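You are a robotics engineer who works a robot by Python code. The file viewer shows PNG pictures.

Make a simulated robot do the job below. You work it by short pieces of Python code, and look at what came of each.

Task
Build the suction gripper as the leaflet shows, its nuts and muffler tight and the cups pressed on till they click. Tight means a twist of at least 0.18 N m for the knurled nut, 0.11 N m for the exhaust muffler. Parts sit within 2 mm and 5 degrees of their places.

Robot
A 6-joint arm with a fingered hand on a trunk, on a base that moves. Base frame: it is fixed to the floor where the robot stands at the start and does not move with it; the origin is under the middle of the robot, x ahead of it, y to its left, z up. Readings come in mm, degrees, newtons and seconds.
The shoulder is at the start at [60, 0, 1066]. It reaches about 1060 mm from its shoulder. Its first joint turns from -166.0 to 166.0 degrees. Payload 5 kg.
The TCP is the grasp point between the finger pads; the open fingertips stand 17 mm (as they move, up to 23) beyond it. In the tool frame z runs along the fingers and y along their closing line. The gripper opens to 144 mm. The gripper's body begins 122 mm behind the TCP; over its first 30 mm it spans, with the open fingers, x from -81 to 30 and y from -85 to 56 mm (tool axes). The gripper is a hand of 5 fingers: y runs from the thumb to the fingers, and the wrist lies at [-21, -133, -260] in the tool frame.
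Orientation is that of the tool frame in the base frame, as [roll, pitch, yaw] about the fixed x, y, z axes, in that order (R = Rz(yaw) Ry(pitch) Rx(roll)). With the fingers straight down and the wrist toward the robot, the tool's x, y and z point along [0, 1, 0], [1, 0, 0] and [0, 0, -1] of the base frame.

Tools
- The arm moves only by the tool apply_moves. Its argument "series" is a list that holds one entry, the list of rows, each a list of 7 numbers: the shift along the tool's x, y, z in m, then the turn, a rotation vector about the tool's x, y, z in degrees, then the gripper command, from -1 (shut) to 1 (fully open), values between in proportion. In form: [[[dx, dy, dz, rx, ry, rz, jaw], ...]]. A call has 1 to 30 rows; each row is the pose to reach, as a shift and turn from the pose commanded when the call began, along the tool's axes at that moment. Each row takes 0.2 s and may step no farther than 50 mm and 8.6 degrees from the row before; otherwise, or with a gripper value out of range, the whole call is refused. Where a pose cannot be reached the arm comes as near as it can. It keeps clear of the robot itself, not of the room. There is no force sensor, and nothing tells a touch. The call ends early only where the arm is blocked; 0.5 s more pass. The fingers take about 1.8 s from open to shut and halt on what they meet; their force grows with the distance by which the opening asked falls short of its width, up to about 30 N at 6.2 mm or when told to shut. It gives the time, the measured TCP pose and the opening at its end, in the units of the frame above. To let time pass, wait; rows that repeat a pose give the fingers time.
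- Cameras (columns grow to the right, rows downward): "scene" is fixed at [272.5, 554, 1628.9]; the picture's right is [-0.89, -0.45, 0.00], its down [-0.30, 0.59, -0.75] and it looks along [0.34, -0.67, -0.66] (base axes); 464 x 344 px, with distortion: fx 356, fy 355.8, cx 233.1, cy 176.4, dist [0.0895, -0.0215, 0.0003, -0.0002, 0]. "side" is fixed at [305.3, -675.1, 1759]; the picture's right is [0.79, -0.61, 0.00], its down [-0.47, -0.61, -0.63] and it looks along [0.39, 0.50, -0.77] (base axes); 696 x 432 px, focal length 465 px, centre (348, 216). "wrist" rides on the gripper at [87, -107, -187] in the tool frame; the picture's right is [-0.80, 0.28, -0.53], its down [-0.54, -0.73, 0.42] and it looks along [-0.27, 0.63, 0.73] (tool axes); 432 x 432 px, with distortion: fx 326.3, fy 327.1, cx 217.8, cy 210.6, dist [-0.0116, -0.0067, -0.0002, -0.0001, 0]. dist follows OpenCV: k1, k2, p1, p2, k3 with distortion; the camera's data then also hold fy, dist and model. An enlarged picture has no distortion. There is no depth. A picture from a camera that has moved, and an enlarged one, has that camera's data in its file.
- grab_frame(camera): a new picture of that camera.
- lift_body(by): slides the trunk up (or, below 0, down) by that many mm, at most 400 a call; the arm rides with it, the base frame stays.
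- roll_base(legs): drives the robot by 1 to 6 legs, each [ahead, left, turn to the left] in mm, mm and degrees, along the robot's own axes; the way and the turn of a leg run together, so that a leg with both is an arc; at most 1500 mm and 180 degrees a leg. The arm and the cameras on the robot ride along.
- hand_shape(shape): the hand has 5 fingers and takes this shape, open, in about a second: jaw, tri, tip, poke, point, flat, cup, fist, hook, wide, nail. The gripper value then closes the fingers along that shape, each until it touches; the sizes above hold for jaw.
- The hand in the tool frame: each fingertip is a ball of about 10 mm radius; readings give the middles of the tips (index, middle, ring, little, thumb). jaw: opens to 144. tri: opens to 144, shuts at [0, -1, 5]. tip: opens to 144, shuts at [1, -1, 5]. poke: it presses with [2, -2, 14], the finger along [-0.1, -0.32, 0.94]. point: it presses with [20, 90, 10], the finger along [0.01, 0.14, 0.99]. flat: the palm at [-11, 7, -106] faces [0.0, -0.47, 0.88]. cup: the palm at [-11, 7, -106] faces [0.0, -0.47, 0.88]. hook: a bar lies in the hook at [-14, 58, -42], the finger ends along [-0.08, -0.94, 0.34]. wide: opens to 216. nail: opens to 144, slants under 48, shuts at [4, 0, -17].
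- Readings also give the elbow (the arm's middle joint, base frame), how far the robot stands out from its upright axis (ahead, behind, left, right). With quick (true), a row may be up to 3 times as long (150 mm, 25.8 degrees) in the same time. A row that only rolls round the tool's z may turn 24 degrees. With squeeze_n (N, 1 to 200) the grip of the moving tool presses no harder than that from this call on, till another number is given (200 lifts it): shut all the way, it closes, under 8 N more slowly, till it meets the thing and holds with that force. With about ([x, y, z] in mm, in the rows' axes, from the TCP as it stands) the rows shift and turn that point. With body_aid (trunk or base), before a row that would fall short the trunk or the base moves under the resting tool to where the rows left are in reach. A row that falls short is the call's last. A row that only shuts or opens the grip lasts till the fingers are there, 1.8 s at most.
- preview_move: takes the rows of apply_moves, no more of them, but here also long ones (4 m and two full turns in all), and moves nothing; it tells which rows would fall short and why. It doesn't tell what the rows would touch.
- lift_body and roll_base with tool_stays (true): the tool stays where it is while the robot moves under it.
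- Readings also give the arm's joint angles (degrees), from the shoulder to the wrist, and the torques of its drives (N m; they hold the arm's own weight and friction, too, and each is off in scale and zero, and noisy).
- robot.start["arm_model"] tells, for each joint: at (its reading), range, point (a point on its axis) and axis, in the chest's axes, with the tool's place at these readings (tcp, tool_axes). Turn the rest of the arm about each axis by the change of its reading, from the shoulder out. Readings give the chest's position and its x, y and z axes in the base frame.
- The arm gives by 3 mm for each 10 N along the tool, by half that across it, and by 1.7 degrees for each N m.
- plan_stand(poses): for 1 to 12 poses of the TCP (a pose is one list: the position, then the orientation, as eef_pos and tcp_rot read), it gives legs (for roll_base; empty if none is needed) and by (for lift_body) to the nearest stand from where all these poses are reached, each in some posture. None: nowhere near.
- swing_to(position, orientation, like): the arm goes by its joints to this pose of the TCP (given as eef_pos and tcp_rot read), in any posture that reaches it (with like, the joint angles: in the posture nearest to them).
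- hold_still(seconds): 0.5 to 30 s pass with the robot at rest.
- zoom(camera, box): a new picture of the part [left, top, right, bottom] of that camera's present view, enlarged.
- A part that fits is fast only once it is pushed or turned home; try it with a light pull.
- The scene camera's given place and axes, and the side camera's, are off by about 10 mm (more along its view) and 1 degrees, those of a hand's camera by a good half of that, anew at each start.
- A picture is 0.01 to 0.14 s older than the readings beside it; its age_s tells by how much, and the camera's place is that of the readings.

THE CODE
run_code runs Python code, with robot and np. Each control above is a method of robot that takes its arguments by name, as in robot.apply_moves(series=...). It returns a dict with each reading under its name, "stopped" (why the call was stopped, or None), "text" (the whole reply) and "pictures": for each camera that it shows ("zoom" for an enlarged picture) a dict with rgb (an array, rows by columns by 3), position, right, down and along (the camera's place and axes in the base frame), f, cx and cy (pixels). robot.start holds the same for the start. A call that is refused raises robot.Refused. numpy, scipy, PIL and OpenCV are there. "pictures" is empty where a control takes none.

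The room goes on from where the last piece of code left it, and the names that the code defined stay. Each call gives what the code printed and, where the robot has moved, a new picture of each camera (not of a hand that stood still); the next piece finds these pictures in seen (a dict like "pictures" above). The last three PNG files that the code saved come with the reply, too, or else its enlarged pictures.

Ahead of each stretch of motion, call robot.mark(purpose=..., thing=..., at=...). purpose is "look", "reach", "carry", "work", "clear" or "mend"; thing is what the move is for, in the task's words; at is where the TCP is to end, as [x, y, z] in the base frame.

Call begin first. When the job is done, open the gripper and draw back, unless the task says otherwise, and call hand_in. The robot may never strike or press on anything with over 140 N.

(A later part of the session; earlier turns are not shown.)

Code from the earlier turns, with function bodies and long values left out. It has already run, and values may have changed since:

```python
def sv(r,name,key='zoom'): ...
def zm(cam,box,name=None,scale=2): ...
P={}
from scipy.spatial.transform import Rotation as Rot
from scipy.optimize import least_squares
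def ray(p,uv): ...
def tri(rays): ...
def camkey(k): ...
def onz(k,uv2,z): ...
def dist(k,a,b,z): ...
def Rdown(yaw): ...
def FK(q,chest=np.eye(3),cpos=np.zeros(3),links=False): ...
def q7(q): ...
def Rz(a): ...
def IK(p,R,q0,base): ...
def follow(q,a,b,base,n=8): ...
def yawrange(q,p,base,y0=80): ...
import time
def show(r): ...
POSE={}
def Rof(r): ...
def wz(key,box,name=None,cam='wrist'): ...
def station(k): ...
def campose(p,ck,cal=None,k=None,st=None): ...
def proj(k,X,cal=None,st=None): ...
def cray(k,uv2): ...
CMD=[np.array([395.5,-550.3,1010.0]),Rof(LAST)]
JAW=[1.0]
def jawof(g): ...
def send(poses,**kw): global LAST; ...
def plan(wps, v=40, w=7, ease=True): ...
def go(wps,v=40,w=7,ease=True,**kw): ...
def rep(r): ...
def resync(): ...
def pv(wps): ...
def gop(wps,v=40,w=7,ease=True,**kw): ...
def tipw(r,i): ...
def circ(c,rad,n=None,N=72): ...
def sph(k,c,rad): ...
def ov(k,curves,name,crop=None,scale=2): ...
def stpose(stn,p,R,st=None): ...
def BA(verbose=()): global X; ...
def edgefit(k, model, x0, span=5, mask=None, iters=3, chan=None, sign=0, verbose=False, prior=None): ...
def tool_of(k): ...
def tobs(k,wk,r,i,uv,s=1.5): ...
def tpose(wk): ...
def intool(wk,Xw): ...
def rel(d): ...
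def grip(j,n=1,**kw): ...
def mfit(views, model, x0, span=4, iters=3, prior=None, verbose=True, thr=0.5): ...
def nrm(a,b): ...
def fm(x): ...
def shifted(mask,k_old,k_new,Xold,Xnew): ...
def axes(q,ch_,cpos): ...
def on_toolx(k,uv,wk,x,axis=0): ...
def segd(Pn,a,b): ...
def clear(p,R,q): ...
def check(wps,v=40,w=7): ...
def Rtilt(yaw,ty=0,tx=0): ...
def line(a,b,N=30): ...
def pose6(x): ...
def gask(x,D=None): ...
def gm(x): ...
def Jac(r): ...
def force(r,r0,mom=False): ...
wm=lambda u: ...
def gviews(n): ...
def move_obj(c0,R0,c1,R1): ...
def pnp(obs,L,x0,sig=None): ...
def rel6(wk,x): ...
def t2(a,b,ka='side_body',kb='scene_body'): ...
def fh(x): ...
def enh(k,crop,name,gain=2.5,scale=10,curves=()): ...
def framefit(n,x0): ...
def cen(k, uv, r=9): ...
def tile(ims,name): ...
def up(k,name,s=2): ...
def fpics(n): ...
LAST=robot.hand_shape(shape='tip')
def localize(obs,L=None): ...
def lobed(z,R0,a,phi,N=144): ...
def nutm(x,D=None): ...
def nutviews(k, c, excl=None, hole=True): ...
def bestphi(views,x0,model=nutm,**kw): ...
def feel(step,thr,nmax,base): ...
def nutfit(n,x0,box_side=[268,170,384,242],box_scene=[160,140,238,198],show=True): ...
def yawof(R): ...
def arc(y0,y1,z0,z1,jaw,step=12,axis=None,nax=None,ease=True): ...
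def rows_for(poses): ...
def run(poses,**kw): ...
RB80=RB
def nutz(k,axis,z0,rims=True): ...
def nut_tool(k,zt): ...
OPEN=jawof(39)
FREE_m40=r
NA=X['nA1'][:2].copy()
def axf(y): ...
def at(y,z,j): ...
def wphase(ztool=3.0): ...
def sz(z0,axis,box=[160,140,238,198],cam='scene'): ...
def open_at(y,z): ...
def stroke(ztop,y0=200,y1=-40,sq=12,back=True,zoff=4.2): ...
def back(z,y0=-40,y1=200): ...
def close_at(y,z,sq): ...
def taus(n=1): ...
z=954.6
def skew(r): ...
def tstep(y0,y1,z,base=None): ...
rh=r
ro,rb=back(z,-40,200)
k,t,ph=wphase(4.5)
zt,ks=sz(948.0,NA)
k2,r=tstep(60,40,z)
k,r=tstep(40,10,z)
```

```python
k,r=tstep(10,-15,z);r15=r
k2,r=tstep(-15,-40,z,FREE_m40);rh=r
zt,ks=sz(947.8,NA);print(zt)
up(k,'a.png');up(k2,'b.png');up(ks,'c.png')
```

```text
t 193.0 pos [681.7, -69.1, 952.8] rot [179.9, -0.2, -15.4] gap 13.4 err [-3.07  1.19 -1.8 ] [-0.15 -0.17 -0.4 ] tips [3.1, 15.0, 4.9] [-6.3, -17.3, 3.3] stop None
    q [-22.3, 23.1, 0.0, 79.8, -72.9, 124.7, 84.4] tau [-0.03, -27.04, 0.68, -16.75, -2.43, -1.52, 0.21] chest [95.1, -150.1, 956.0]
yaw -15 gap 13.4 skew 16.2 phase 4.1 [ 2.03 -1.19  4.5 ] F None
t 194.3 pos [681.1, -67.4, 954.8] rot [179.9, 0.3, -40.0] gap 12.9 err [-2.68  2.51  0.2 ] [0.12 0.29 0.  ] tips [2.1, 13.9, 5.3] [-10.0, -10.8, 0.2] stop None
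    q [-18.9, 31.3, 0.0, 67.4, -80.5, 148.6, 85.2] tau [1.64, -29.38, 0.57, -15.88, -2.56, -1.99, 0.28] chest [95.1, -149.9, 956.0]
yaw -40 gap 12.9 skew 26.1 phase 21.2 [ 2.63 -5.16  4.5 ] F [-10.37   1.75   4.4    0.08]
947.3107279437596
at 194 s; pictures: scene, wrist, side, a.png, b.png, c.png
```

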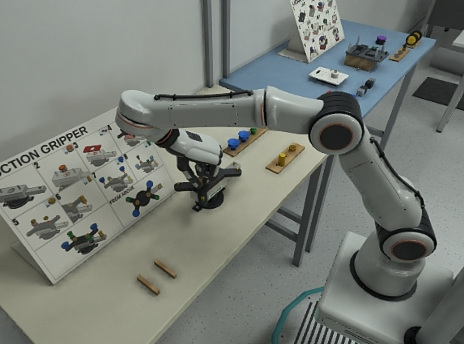

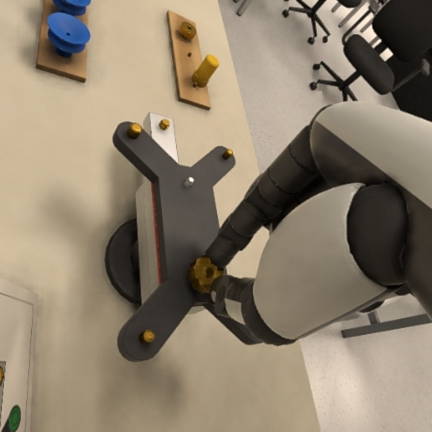

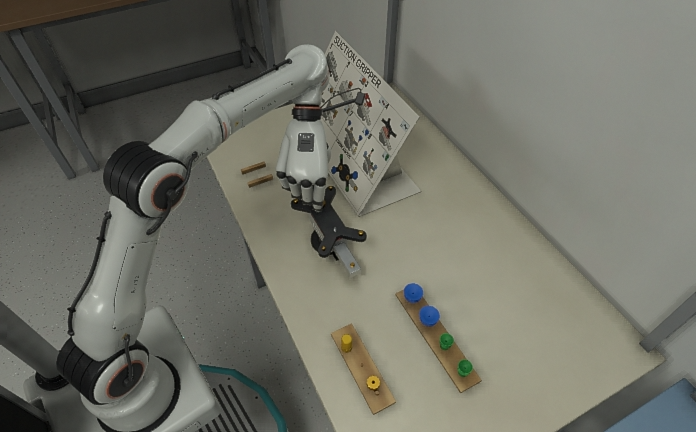

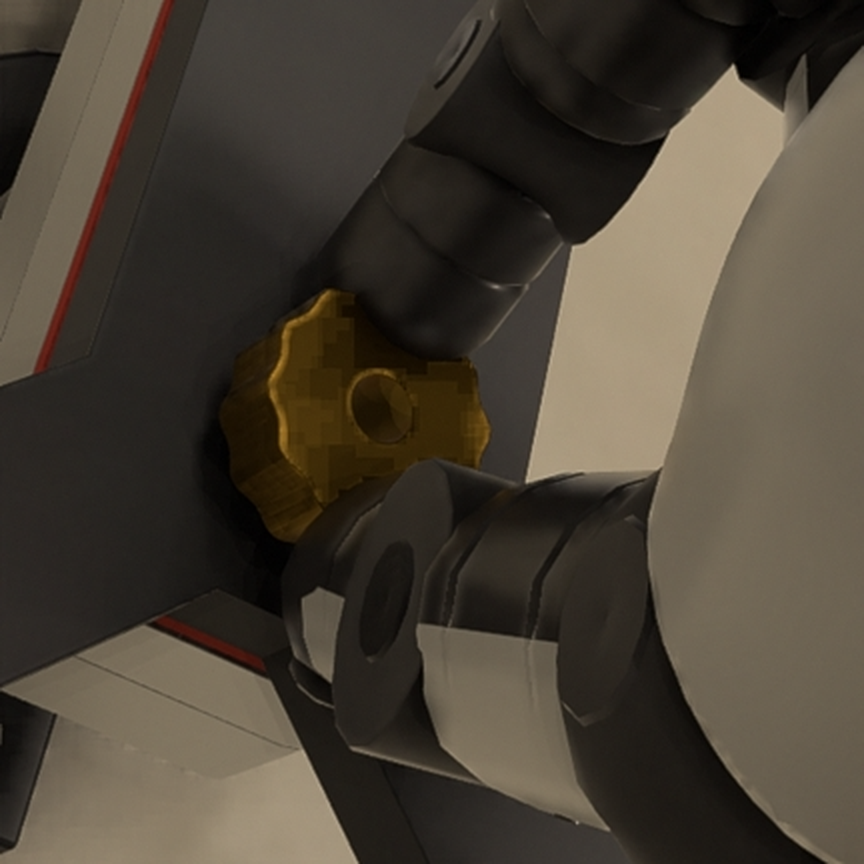

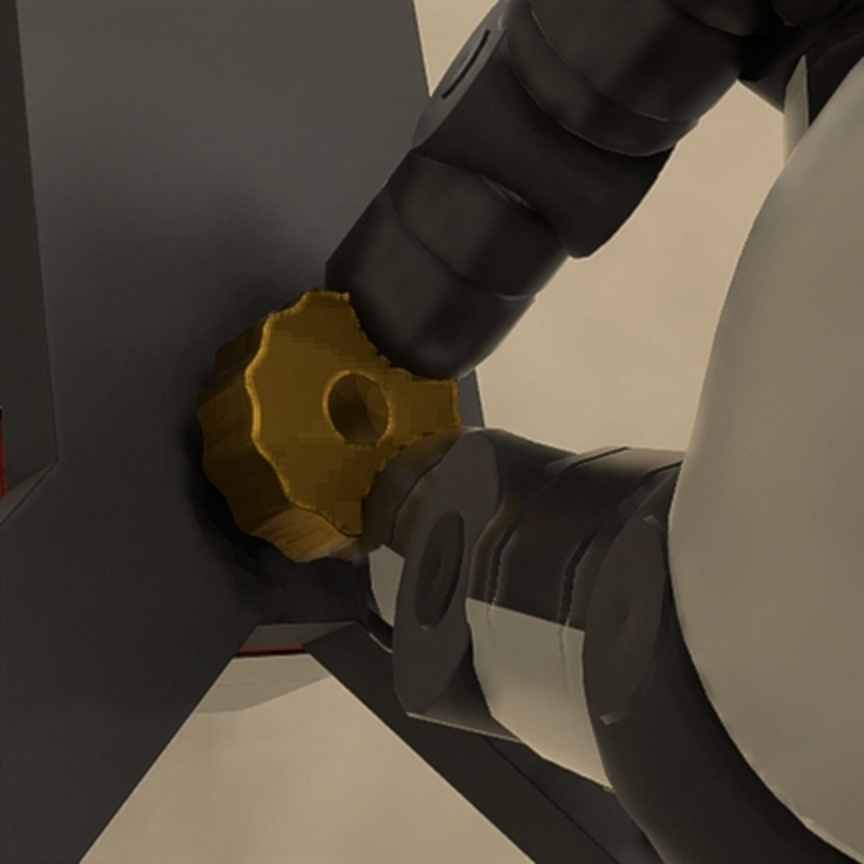

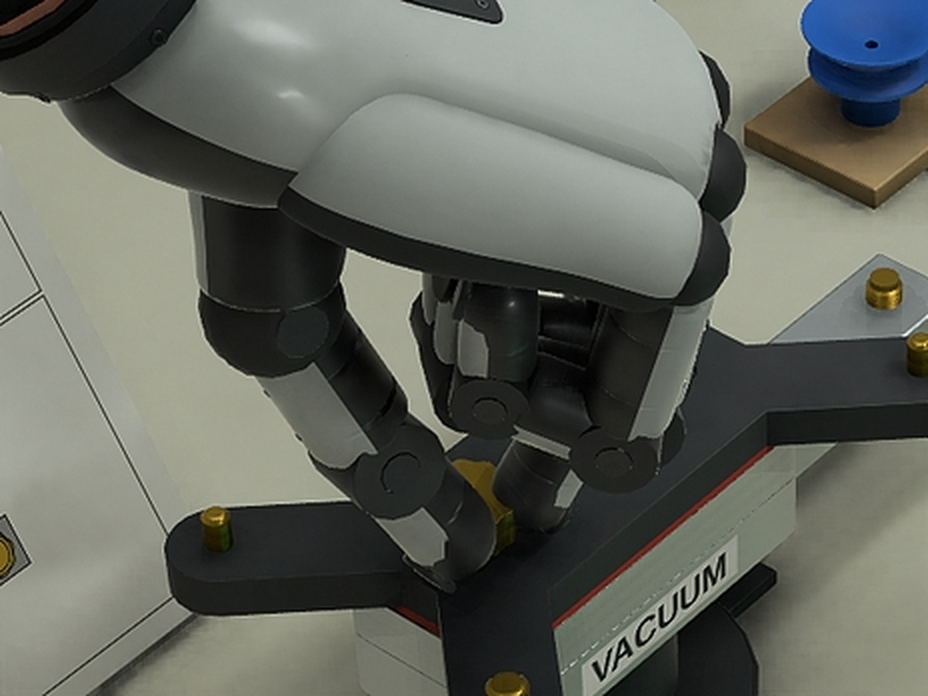

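```python
import cv2
QB=[[0,0,216,216],[0,216,216,432],[216,0,432,216],[216,216,432,432]]
def quad(): return [zm('wrist',b) for b in QB]
from matplotlib.path import Path as MPath
```

```text
Traceback (most recent call last):
  File "code99", line 4, in <module>
    from matplotlib.path import Path as MPath
ModuleNotFoundError: No module named 'matplotlib'
at 194 s; pictures: none, as the robot has not moved
```

```python
QH=quad();P['wq_a']=zm('wrist',[0,0,432,432]);POSE['wq_a']=(np.array(LAST['eef_pos']),Rof(LAST))
print(onz('wq_a',(444,0),848.6),onz('wq_a',(650,860),848.6),onz('wq_a',(520,330),848.6))
print(LAST['text'])
up('wq_a','a.png')
```

```text
[ 393.99 -623.24  848.6 ] [528.61 106.81 848.6 ] [ 470.13 -228.27  848.6 ]
time: 194.3
eef_pos: [681.1, -67.4, 954.8]
tcp_rot: [179.9, 0.3, -40.0]
finger_gap: 12.9
shape: tip
fingertips: [[2.1, 13.9, 5.3], [-12.1, -2.9, -83.4], [-36.1, -6.0, -92.6], [-52.4, -8.0, -100.1], [-10.0, -10.8, 0.2]]
joint angles: [-18.9, 31.3, 0.0, 67.4, -80.5, 148.6, 85.2]
joint torques: [1.64, -29.38, 0.57, -15.88, -2.56, -1.99, 0.28]
elbow: [359.6, -80.3, 1238.9]
joints allow a turn about the tool's z of: [10.0, -250.0]
trunk travel left (down, up): [-365.0, 225.0]
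robot x, y, heading: [95.1, -151.1, -0.4]
stands out: [752.0, 319.0, 319.0, 319.0]
chest position: [95.1, -149.9, 956.0]
chest axes: [[1.0, -0.007, -0.0003], [0.007, 1.0, -0.0009], [0.0003, 0.0009, 1.0]]
at 194 s; pictures: a.png
```

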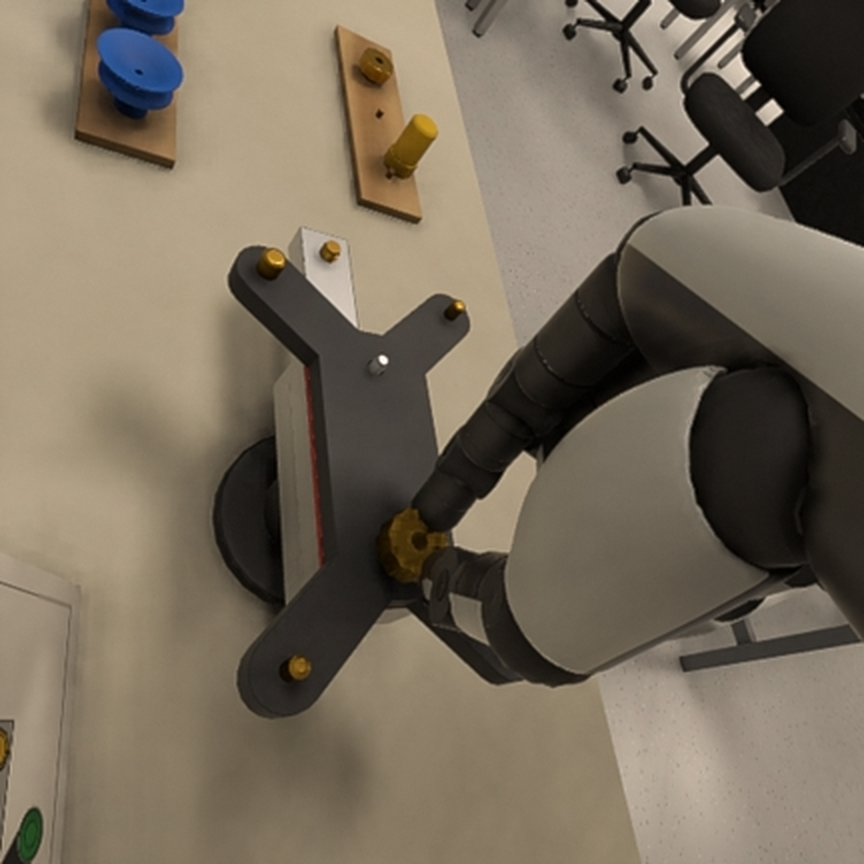

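```python
E0,E1=np.array([394,-623.]),np.array([528.6,106.8])
def spring(QA,QB_,tp,handmask=True,show=None):
    p,R=tp;pts=[];obs=[];cams=[]
    for a,b in zip(QA,QB_):
        ga=cv2.cvtColor(a['rgb'],cv2.COLOR_RGB2GRAY).astype(np.float32);gb=cv2.cvtColor(b['rgb'],cv2.COLOR_RGB2GRAY).astype(np.float32)
        nz=lambda g:np.clip(128+220*(cv2.GaussianBlur(np.log(g+8),(0,0),1)-cv2.GaussianBlur(np.log(g+8),(0,0),12)),0,255).astype(np.uint8)
        ga,gb=nz(ga),nz(gb)
        f=cv2.goodFeaturesToTrack(cv2.GaussianBlur(ga,(0,0),1.5),150,.03,10,blockSize=7)
        if f is None: continue
        g,st,er=cv2.calcOpticalFlowPyrLK(ga,gb,f,None,winSize=(21,21),maxLevel=3)
        f2,st2,_=cv2.calcOpticalFlowPyrLK(gb,ga,g,None,winSize=(21,21),maxLevel=3)
        ok=(st[:,0]>0)&(np.linalg.norm(f2-f,axis=2)[:,0]<.3)
        Rc=np.array([a['right'],a['down'],a['along']]).T;o=np.array(a['position'])
        for u,v in zip(f[ok,0],g[ok,0]):
            dc=np.array([(u[0]-a['cx'])/a['f'],(u[1]-a['cy'])/a['f'],1]);uf=np.array([217.8,210.6])+326.3*dc[:2]
            if handmask and uf[0]>185 and 95<uf[1]<350 and (uf[0]-185)*1.15+(uf[1]-240)>0: continue
            d=Rc@dc
            if d[2]>-.05: Xw=o+d*3000
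            else:
                X1=o+d*(935-o[2])/d[2];X2=o+d*(857-o[2])/d[2];e=E1-E0
                loc=Rot.from_euler('z',-80.2,degrees=True).apply(X1-X['bore'])
                if abs(loc[0])<100 and abs(loc[1])<65: Xw=X1
                elif e[0]*(X2[1]-E0[1])-e[1]*(X2[0]-E0[0])<0:
                    n=np.cross(np.array([928,-119,1113.])-[780,-92,852.],np.array([852,320,852.])-[780,-92,852.]);t=(np.array([780,-92,852.])-o)@n/(d@n);X3=o+d*t
                    Xw=X3 if (t>0 and X3[2]>852 and (X3-[780,-92,852.])@[.172,.985,0]>0) else X2
                    if Xw[0]>1250: continue
                else: Xw=o+d*min((50-o[2])/d[2],3000)
            pts.append(Xw);obs.append(v);cams.append((o,Rc,a['f'],a['cx'],a['cy']))
    pts=np.array(pts);obs=np.array(obs);o,Rc=cams[0][0],np.array([c[1] for c in cams]);K=np.array([c[2:] for c in cams])
    def res(s):
        dR=Rot.from_rotvec(np.radians(s[3:])).as_matrix();o2=p+s[:3]+dR@(o-p)
        c=np.einsum('ni,nij->nj',(pts-o2)@dR,Rc);return (K[:,1:]+K[:,:1]*c[:,:2]/c[:,2:]-obs).ravel()
    so=least_squares(res,np.zeros(6),loss='soft_l1',f_scale=.5);so=least_squares(res,so.x,loss='cauchy',f_scale=.3)
    rr=np.linalg.norm(so.fun.reshape(-1,2),axis=1);C=np.linalg.inv(so.jac.T@so.jac)*.09
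    print('shift',so.x[:3],'turn',so.x[3:].round(3),'sd',np.sqrt(np.diag(C)).round(3),'n',len(pts),'inl',(rr<.6).sum());return so.x
robot.mark(purpose="work",thing="knurled nut",at=[684,-70,954.6])
tp=(np.array(LAST['eef_pos']),Rof(LAST))
ro=send([(CMD[0].copy(),CMD[1].copy(),OPEN)]);time.sleep(1);rep(ro)
QO=quad();spring(QH,QO,tp);print(force(rh,ro,True))
k,t,ph=wphase(4.5);print(t,ph);zt,ks=sz(947.8,NA);print(zt);up(k,'a.png');up(ks,'b.png')
```

```text
t 196.3 pos [684.1, -71.2, 953.3] rot [179.8, -0.1, -40.1] gap 37.3 err [ 0.32 -1.29 -1.3 ] [-0.22  0.05 -0.1 ] tips [-0.6, 30.1, 6.5] [-0.4, -30.6, 5.5] stop None
    q [-18.7, 31.5, 0.0, 67.3, -80.6, 148.2, 85.5] tau [0.41, -30.37, 0.53, -14.66, -1.42, -0.28, 0.01] chest [96.5, -151.5, 956.1]
shift [ 3.32 -2.96 -0.7 ] turn [-0.33 -0.21 -0.06] sd [0.04 0.04 0.09 0.01 0.01 0.  ] n 167 inl 120
[-8.44  1.75  2.06 -0.02]
[-0.53 -2.36  4.5 ] 5.443178106804136
947.9582187606809
at 197 s; pictures: scene, wrist, side, a.png, b.png
```

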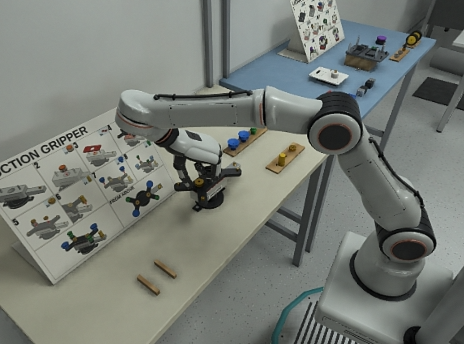

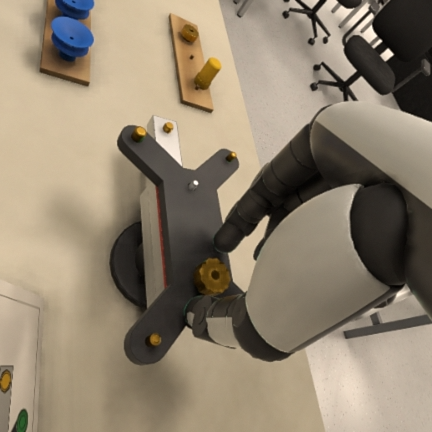

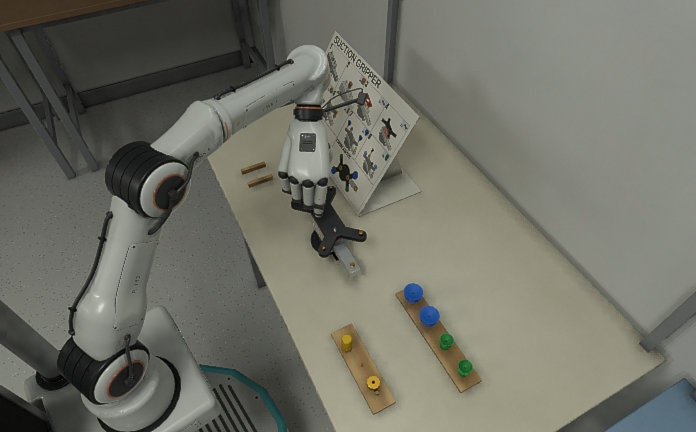

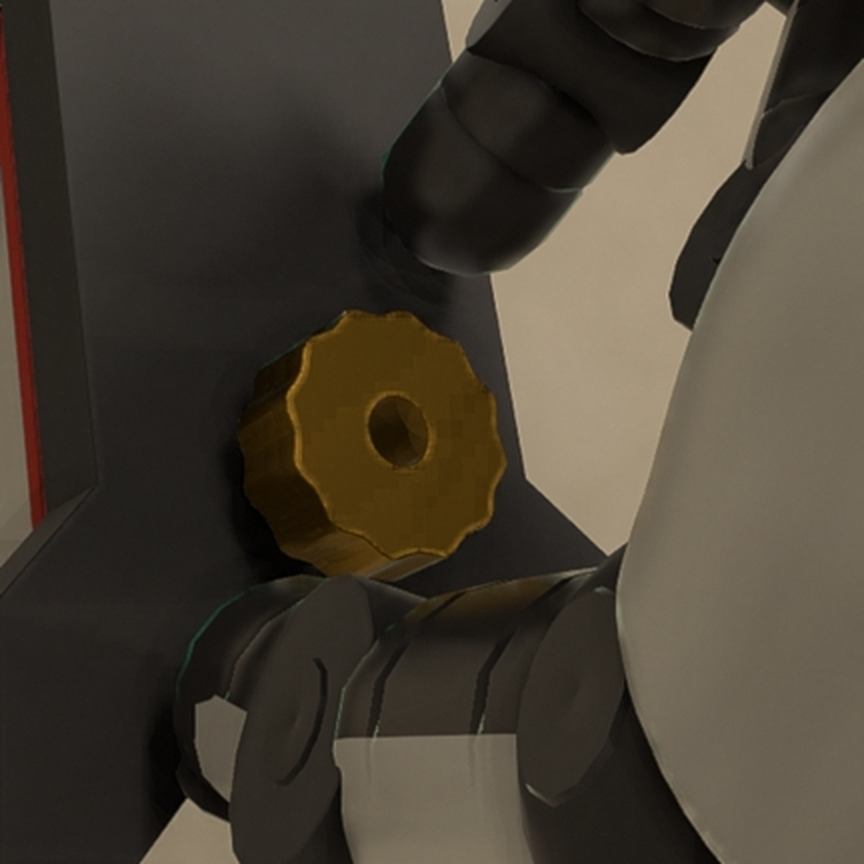

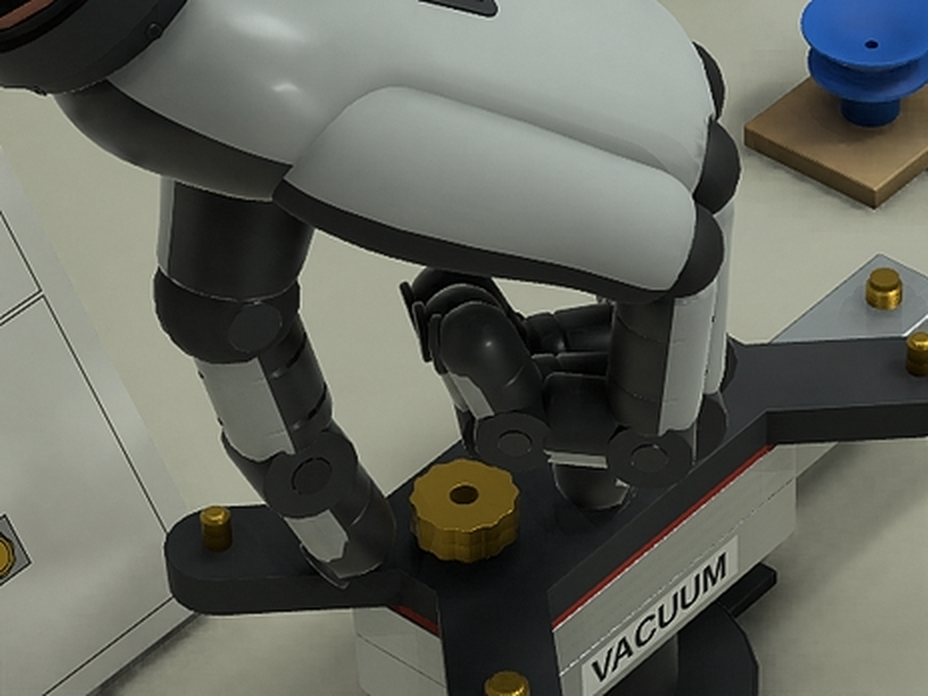

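```python
robot.mark(purpose="reach",thing="knurled nut",at=[686,-68,955])
ps=arc(-40,110,z,980,OPEN,22,axis=axf)
# rise early
n=len(ps)
ps=[(np.r_[p[:2],z+(980-z)*min(1,(i+1)/(n-2))],R,j) for i,(p,R,j) in enumerate(ps)]
r=run(ps)
LAST=robot.hand_shape(shape='tri');JAW[0]=1.0
print(LAST['fingertips'],LAST['finger_gap'])
r=send([(CMD[0].copy(),CMD[1].copy(),jawof(42))]);time.sleep(1);rep(r);print(r['fingertips'])
k,t,ph=wphase(30);up(k,'a.png');print(t,ph)
zm('scene',[160,140,238,198],'b.png');zm('side',[268,170,384,242],'c.png')
```

```text
Traceback (most recent call last):
  File "code102", line 6, in <module>
    r=run(ps)
  File "code78", line 12, in run
    r=send(poses[i:i+30],**kw)
  File "code17", line 62, in send
    r=robot.apply_moves(series=[rows_for(poses)],**kw);LAST=r
Refused: row 1 steps farther than a row can; nothing moved
at 197 s; pictures: scene, wrist, side
```

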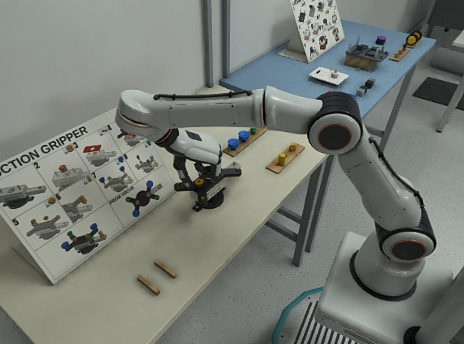

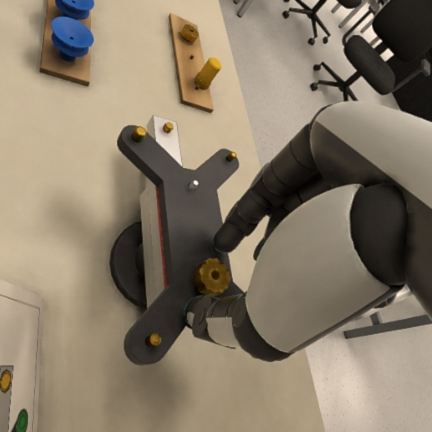

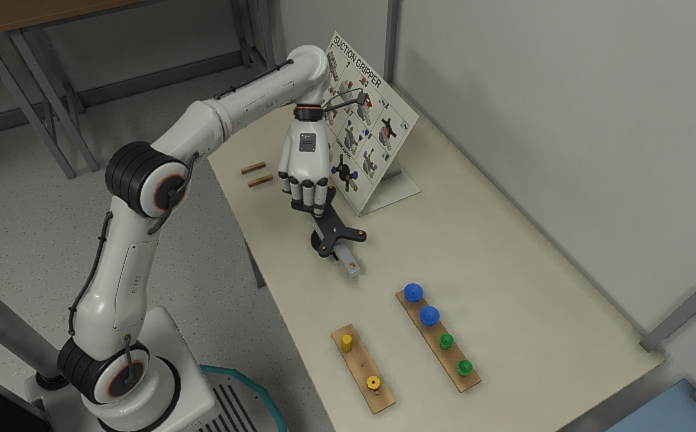

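```python
ps=[at(-36,960,OPEN),at(-28,970,OPEN),at(-20,980,OPEN)]+arc(-20,110,980,980,OPEN,22,axis=axf)
r=run(ps)
LAST=robot.hand_shape(shape='tri');JAW[0]=1.0
print(LAST['fingertips'],LAST['finger_gap'])
r=send([(CMD[0].copy(),CMD[1].copy(),jawof(42))]);time.sleep(1);rep(r);print(r['fingertips'])
wz('wT1_a',[140,190,300,350],'a.png')
zm('scene',[160,130,238,188],'b.png');zm('side',[268,160,384,232],'c.png')
```

```text
t 199.5 pos [688.6, -69.8, 980.2] rot [179.8, -0.1, 110.2] gap 36.6 err [ 0.59 -1.92  0.2 ] [ 0.16 -0.15  0.2 ] tips [-0.6, 30.1, 6.5] [-0.4, -30.6, 5.5] stop None
    q [-2.8, -5.0, 0.0, 110.4, 4.7, 46.5, -39.6] tau [0.0, -19.32, 0.54, -18.59, 0.84, -1.47, 0.0] chest [96.1, -151.9, 956.0]
[[10.9, 79.3, 4.3], [-13.3, 78.7, 6.0], [-35.1, -10.2, -78.1], [-50.5, -11.9, -87.7], [0.9, -80.9, 2.4]] 136.5
t 202.7 pos [688.5, -69.9, 979.9] rot [180.0, 0.0, 110.1] gap 42.0 err [ 0.49 -2.02 -0.1 ] [-0.   0.   0.1] tips [12.1, 30.4, 5.2] [-0.6, -29.8, 4.4] stop None
    q [-2.7, -4.9, 0.0, 110.5, 4.7, 46.5, -39.5] tau [-0.11, -19.46, 0.33, -18.71, 0.83, -1.5, -0.04] chest [96.1, -151.9, 956.0]
[[12.1, 30.4, 5.2], [-11.4, 29.9, 4.9], [-35.0, -10.1, -78.9], [-50.5, -11.9, -87.7], [-0.6, -29.8, 4.4]]
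at 203 s; pictures: scene, wrist, side, a.png, b.png, c.png
```

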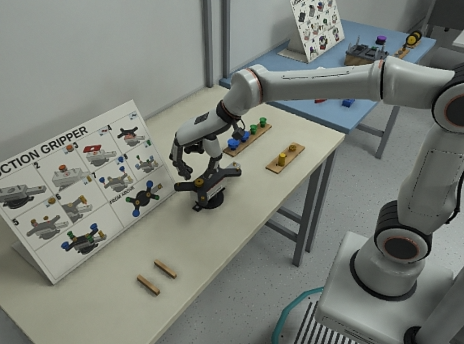

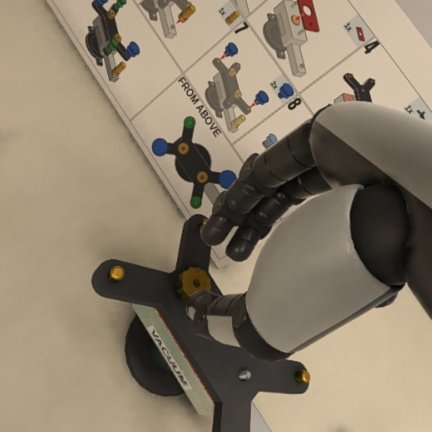

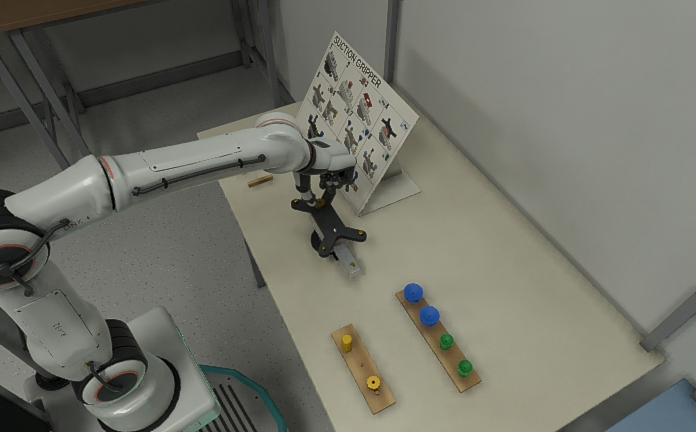

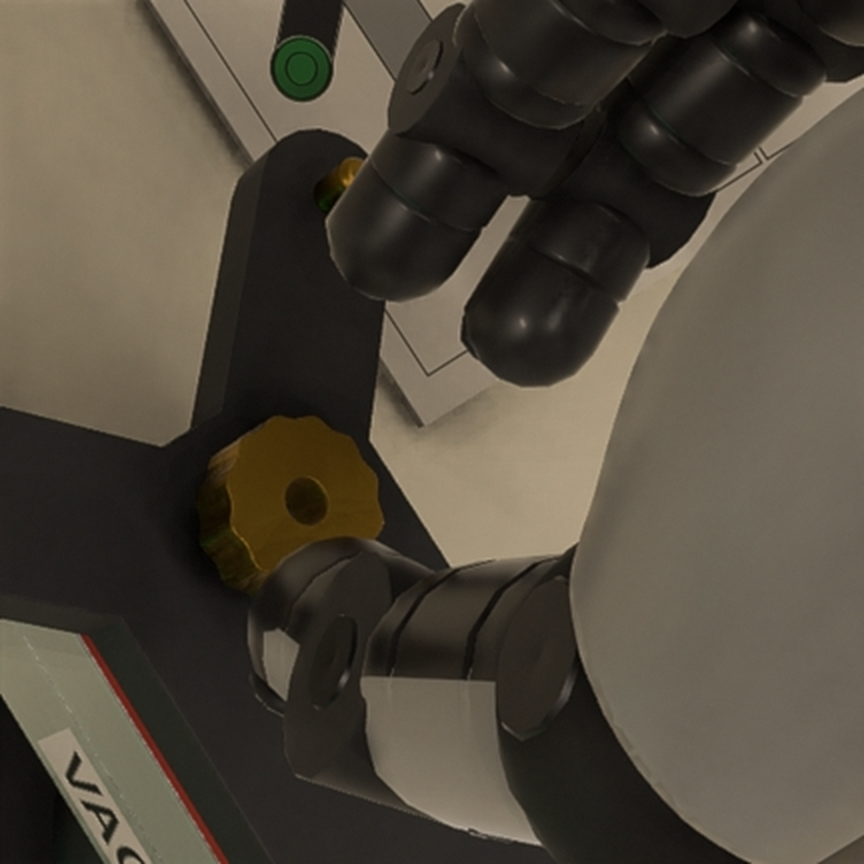

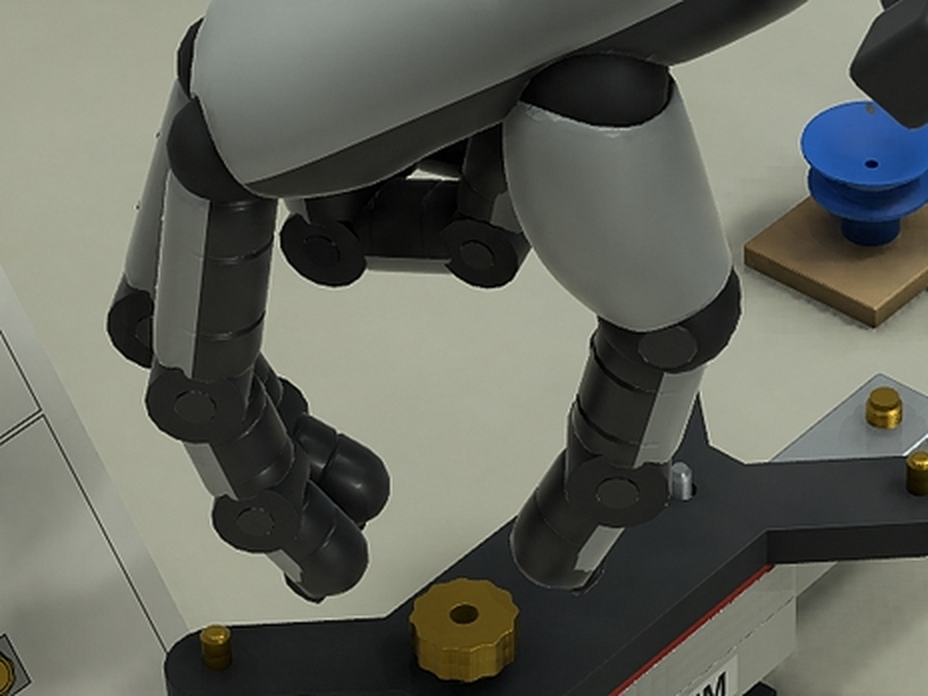

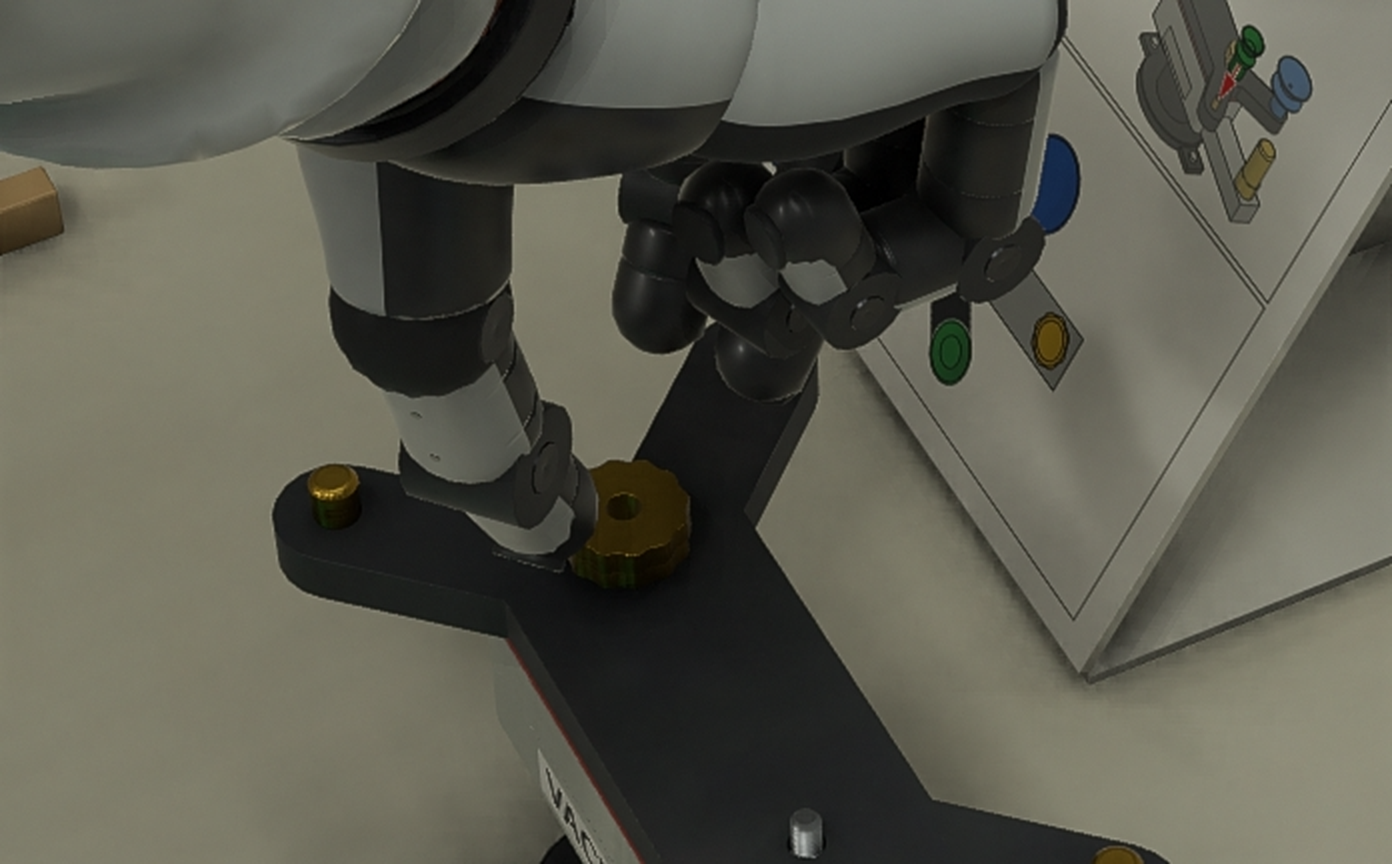

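```python
NAX=np.array([0,0.3,0]);OPEN=jawof(42)
r=run([at(110,zz,OPEN) for zz in (974,964,957,954.6)]);time.sleep(1);RB110=r
k,t,ph=wphase(4.5);print(t,ph);up(k,'a.png');zm('scene',[160,140,238,198],'b.png');print(r['fingertips'])
```

```text
t 203.8 pos [686.2, -70.6, 953.6] rot [180.0, 0.0, 110.1] gap 42.4 err [-0.03 -2.07 -1.  ] [-0.   0.   0.1] tips [11.7, 31.4, 6.4] [0.2, -31.9, 4.2] stop None
    q [-2.4, -4.3, 0.0, 113.5, 7.5, 42.6, -40.6] tau [0.12, -20.17, 0.58, -18.31, 0.8, -1.49, -0.03] chest [96.2, -151.9, 956.0]
[2.33 0.39 4.5 ] 5.542072355096713
[[11.7, 31.4, 6.4], [-12.8, 31.1, 6.3], [-34.9, -9.7, -77.9], [-51.5, -12.4, -87.0], [0.2, -31.9, 4.2]]
at 204 s; pictures: scene, wrist, side, a.png, b.png
```

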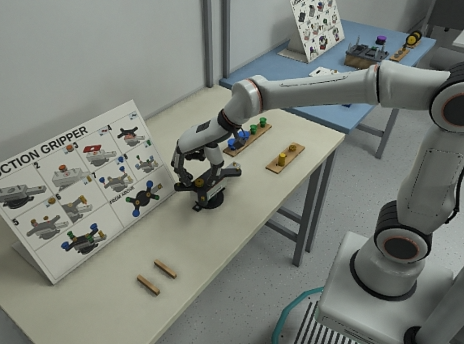

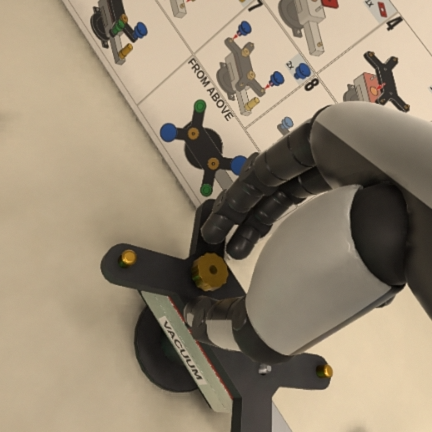

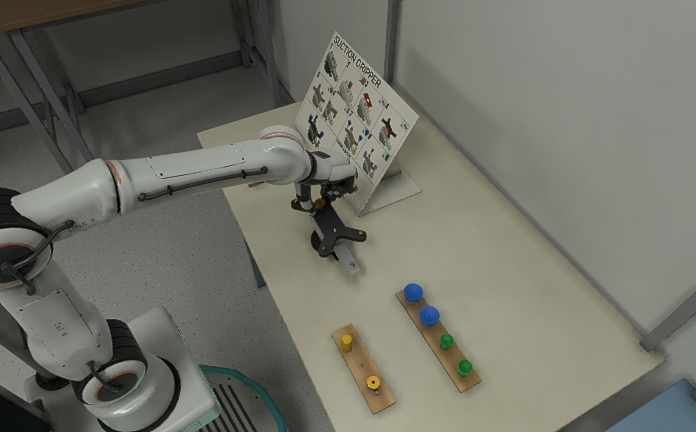

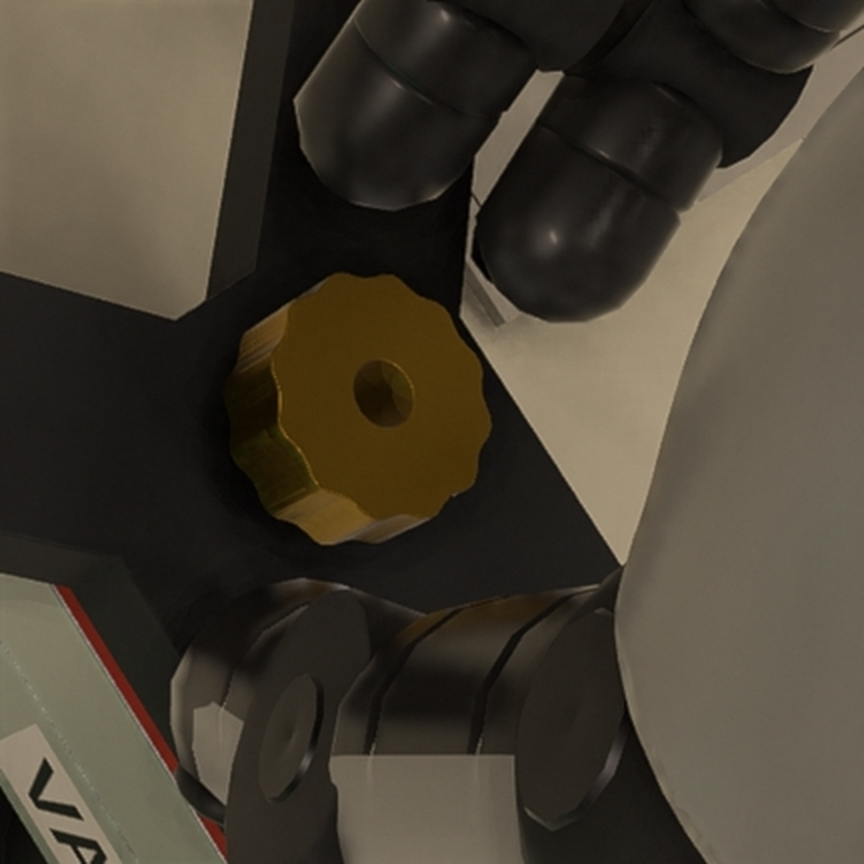

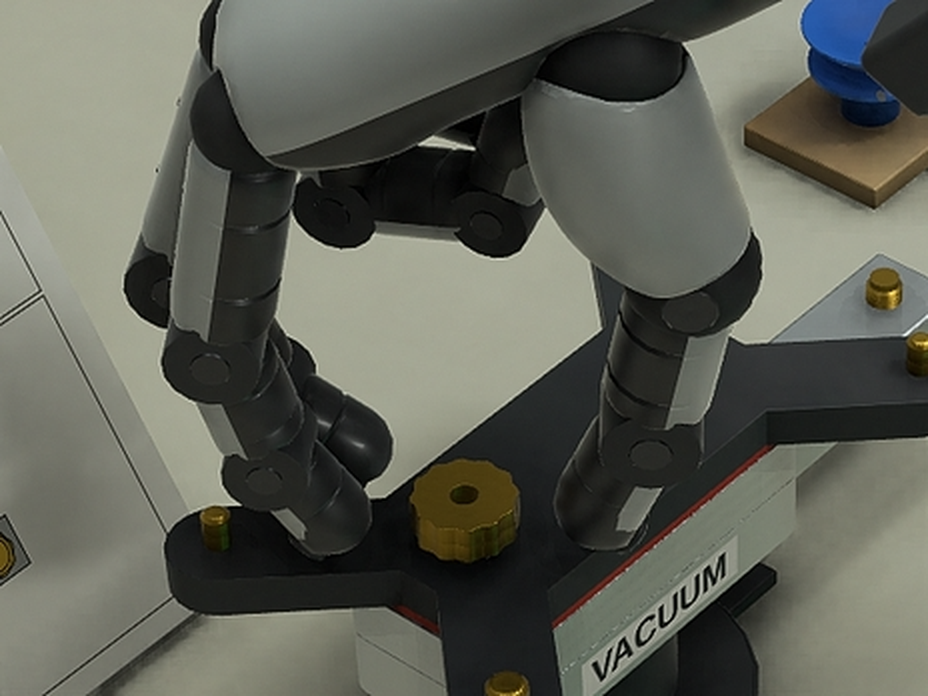

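```python
robot.mark(purpose="work",thing="knurled nut",at=[686,-68,954.6])
p,R,_=at(110,954.6,0);p=p+R@[2.3,0,0]
r=send([(p,R,-1.)],squeeze_n=20);r=send([(p,R,-1.)]);time.sleep(.6);rep(r);print(r['fingertips'],force(r,RB110,True))
k,t,ph=wphase(4.5);print(t,ph);up(k,'a.png');zm('scene',[160,140,238,198],'b.png')
```

```text
t 205.2 pos [685.8, -68.2, 955.6] rot [179.8, 0.0, 110.1] gap 12.4 err [ 0.36 -1.83  1.  ] [ 0.07 -0.19  0.1 ] tips [12.6, 15.6, 5.6] [0.4, -21.8, 4.1] stop None
    q [-2.8, -4.5, 0.0, 113.4, 7.1, 42.4, -39.9] tau [-1.04, -18.39, 0.52, -16.15, 0.72, -0.59, -0.04] chest [95.2, -151.5, 956.1]
[[12.6, 15.6, 5.6], [-12.8, 13.7, 6.1], [-34.9, -9.7, -77.9], [-51.5, -12.4, -87.0], [0.4, -21.8, 4.1]] [ 2.36 -1.15  3.02 -0.06]
[ 1.41 -1.54  4.5 ] 5.207742397698986
at 205 s; pictures: scene, wrist, side, a.png, b.png
```

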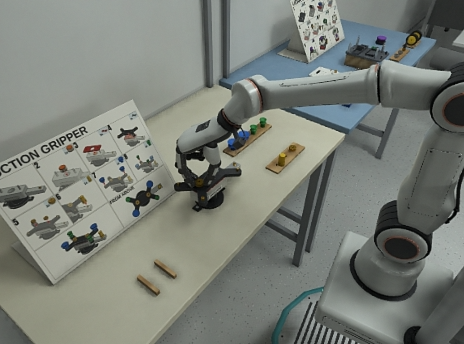

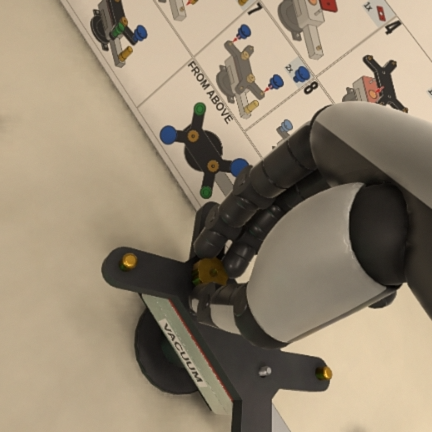

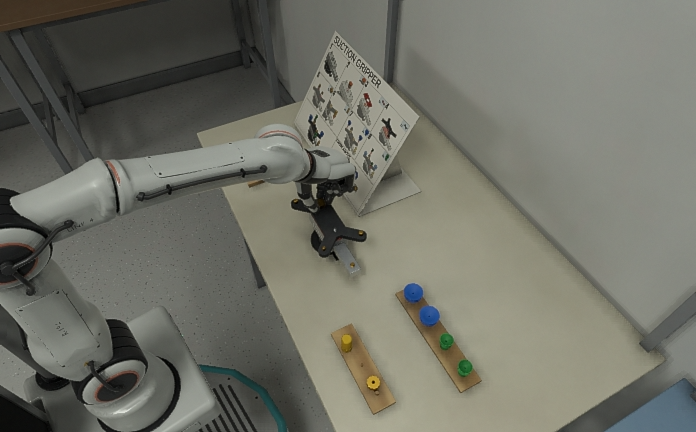

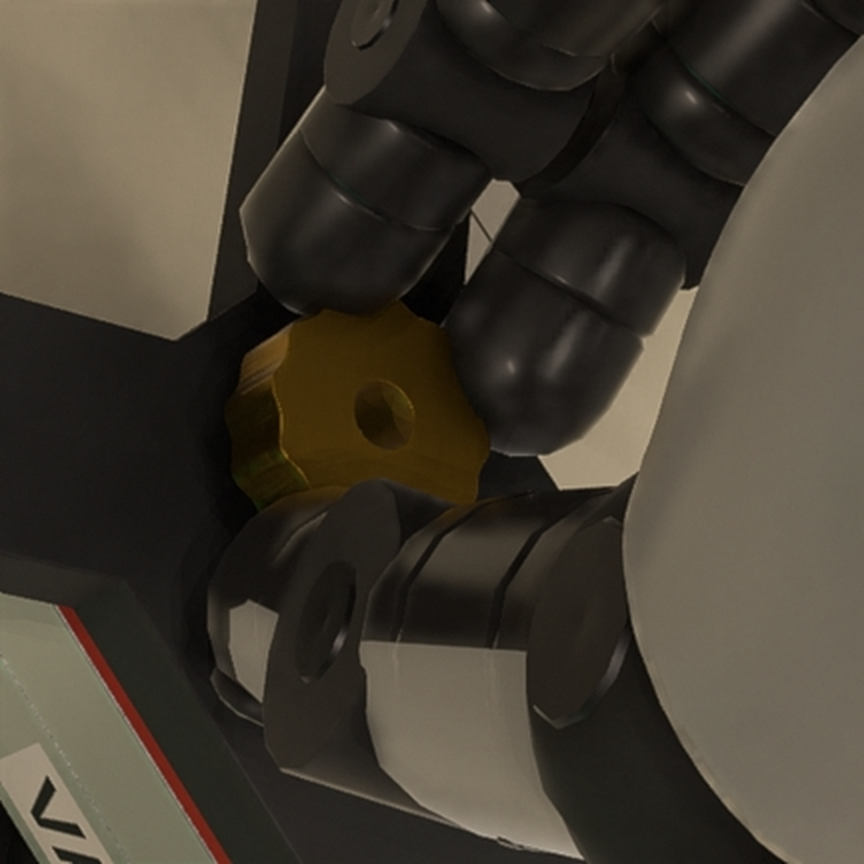

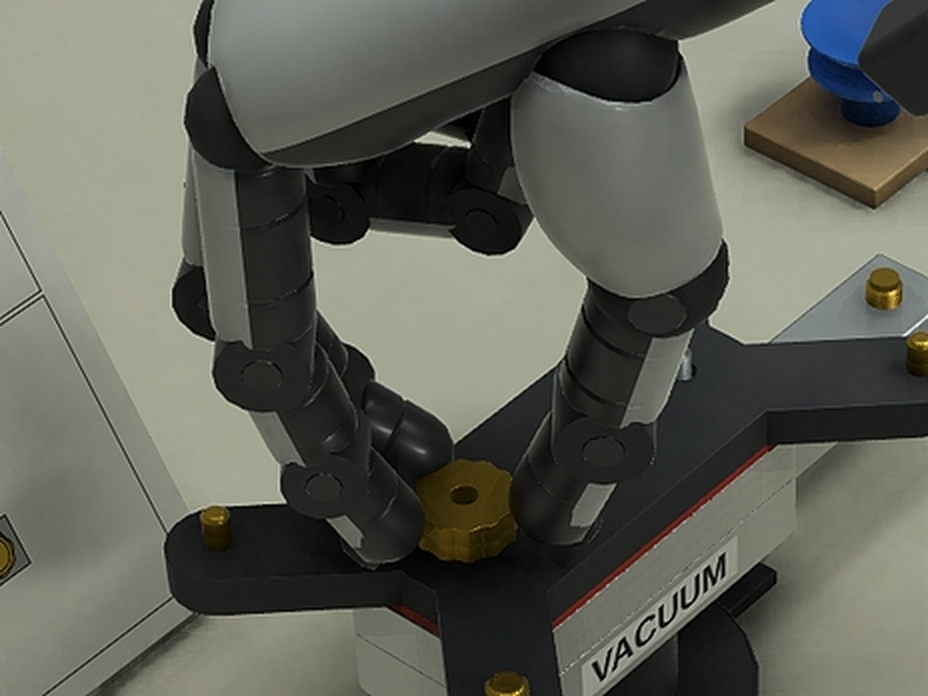

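```python
NAX=np.array([0,-1.0,0])
def tstep(y0,y1,z,base=None,step=8):
    r=run(arc(y0,y1,z,z,-1.,step,axis=axf));time.sleep(.6);k,t,ph=wphase(5)
    f=np.array(r['fingertips'])[[0,1,4]]
    print('yaw',y1,'phase',round(ph,1),t,'tips',f.tolist(),'F',force(r,base,True) if base else None);return k,r
z=955.0
k,r=tstep(110,95,z);up(k,'a.png')
k,r=tstep(95,80,z,RB80);up(k,'b.png');zm('scene',[160,140,238,198],'c.png')
```

```text
t 206.3 pos [685.8, -68.6, 953.7] rot [-179.9, 0.2, 95.3] gap 11.8 err [-1.75  0.02 -1.3 ] [-0.21  0.08  0.3 ] tips [13.9, 14.2, 4.7] [-2.3, -19.7, 4.8] stop None
    q [-7.6, -5.8, 0.0, 114.9, -12.5, 39.6, -7.0] tau [0.47, -18.35, 0.13, -17.67, -0.68, -2.21, -0.07] chest [94.8, -151.0, 956.0]
yaw 95 phase 11.2 [ 0.96 -3.83  5.  ] tips [[13.9, 14.2, 4.7], [-13.1, 13.3, 5.2], [-2.3, -19.7, 4.8]] F None
t 207.4 pos [685.9, -68.9, 953.9] rot [-179.9, 0.2, 80.1] gap 11.8 err [-1.69  0.25 -1.1 ] [-0.18  0.13  0.1 ] tips [13.9, 14.2, 4.7] [-2.8, -20.2, 3.5] stop None
    q [-12.5, -5.6, 0.0, 114.6, -33.1, 44.3, 23.6] tau [0.94, -17.79, 0.51, -19.66, -1.45, -2.1, 0.13] chest [94.9, -151.1, 956.0]
yaw 80 phase 7.3 [ 0.39 -4.04  5.  ] tips [[13.9, 14.2, 4.7], [-13.1, 13.3, 5.2], [-2.8, -20.2, 3.5]] F [-3.64  2.04  1.48  0.29]
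at 207 s; pictures: scene, wrist, side, a.png, b.png, c.png
```

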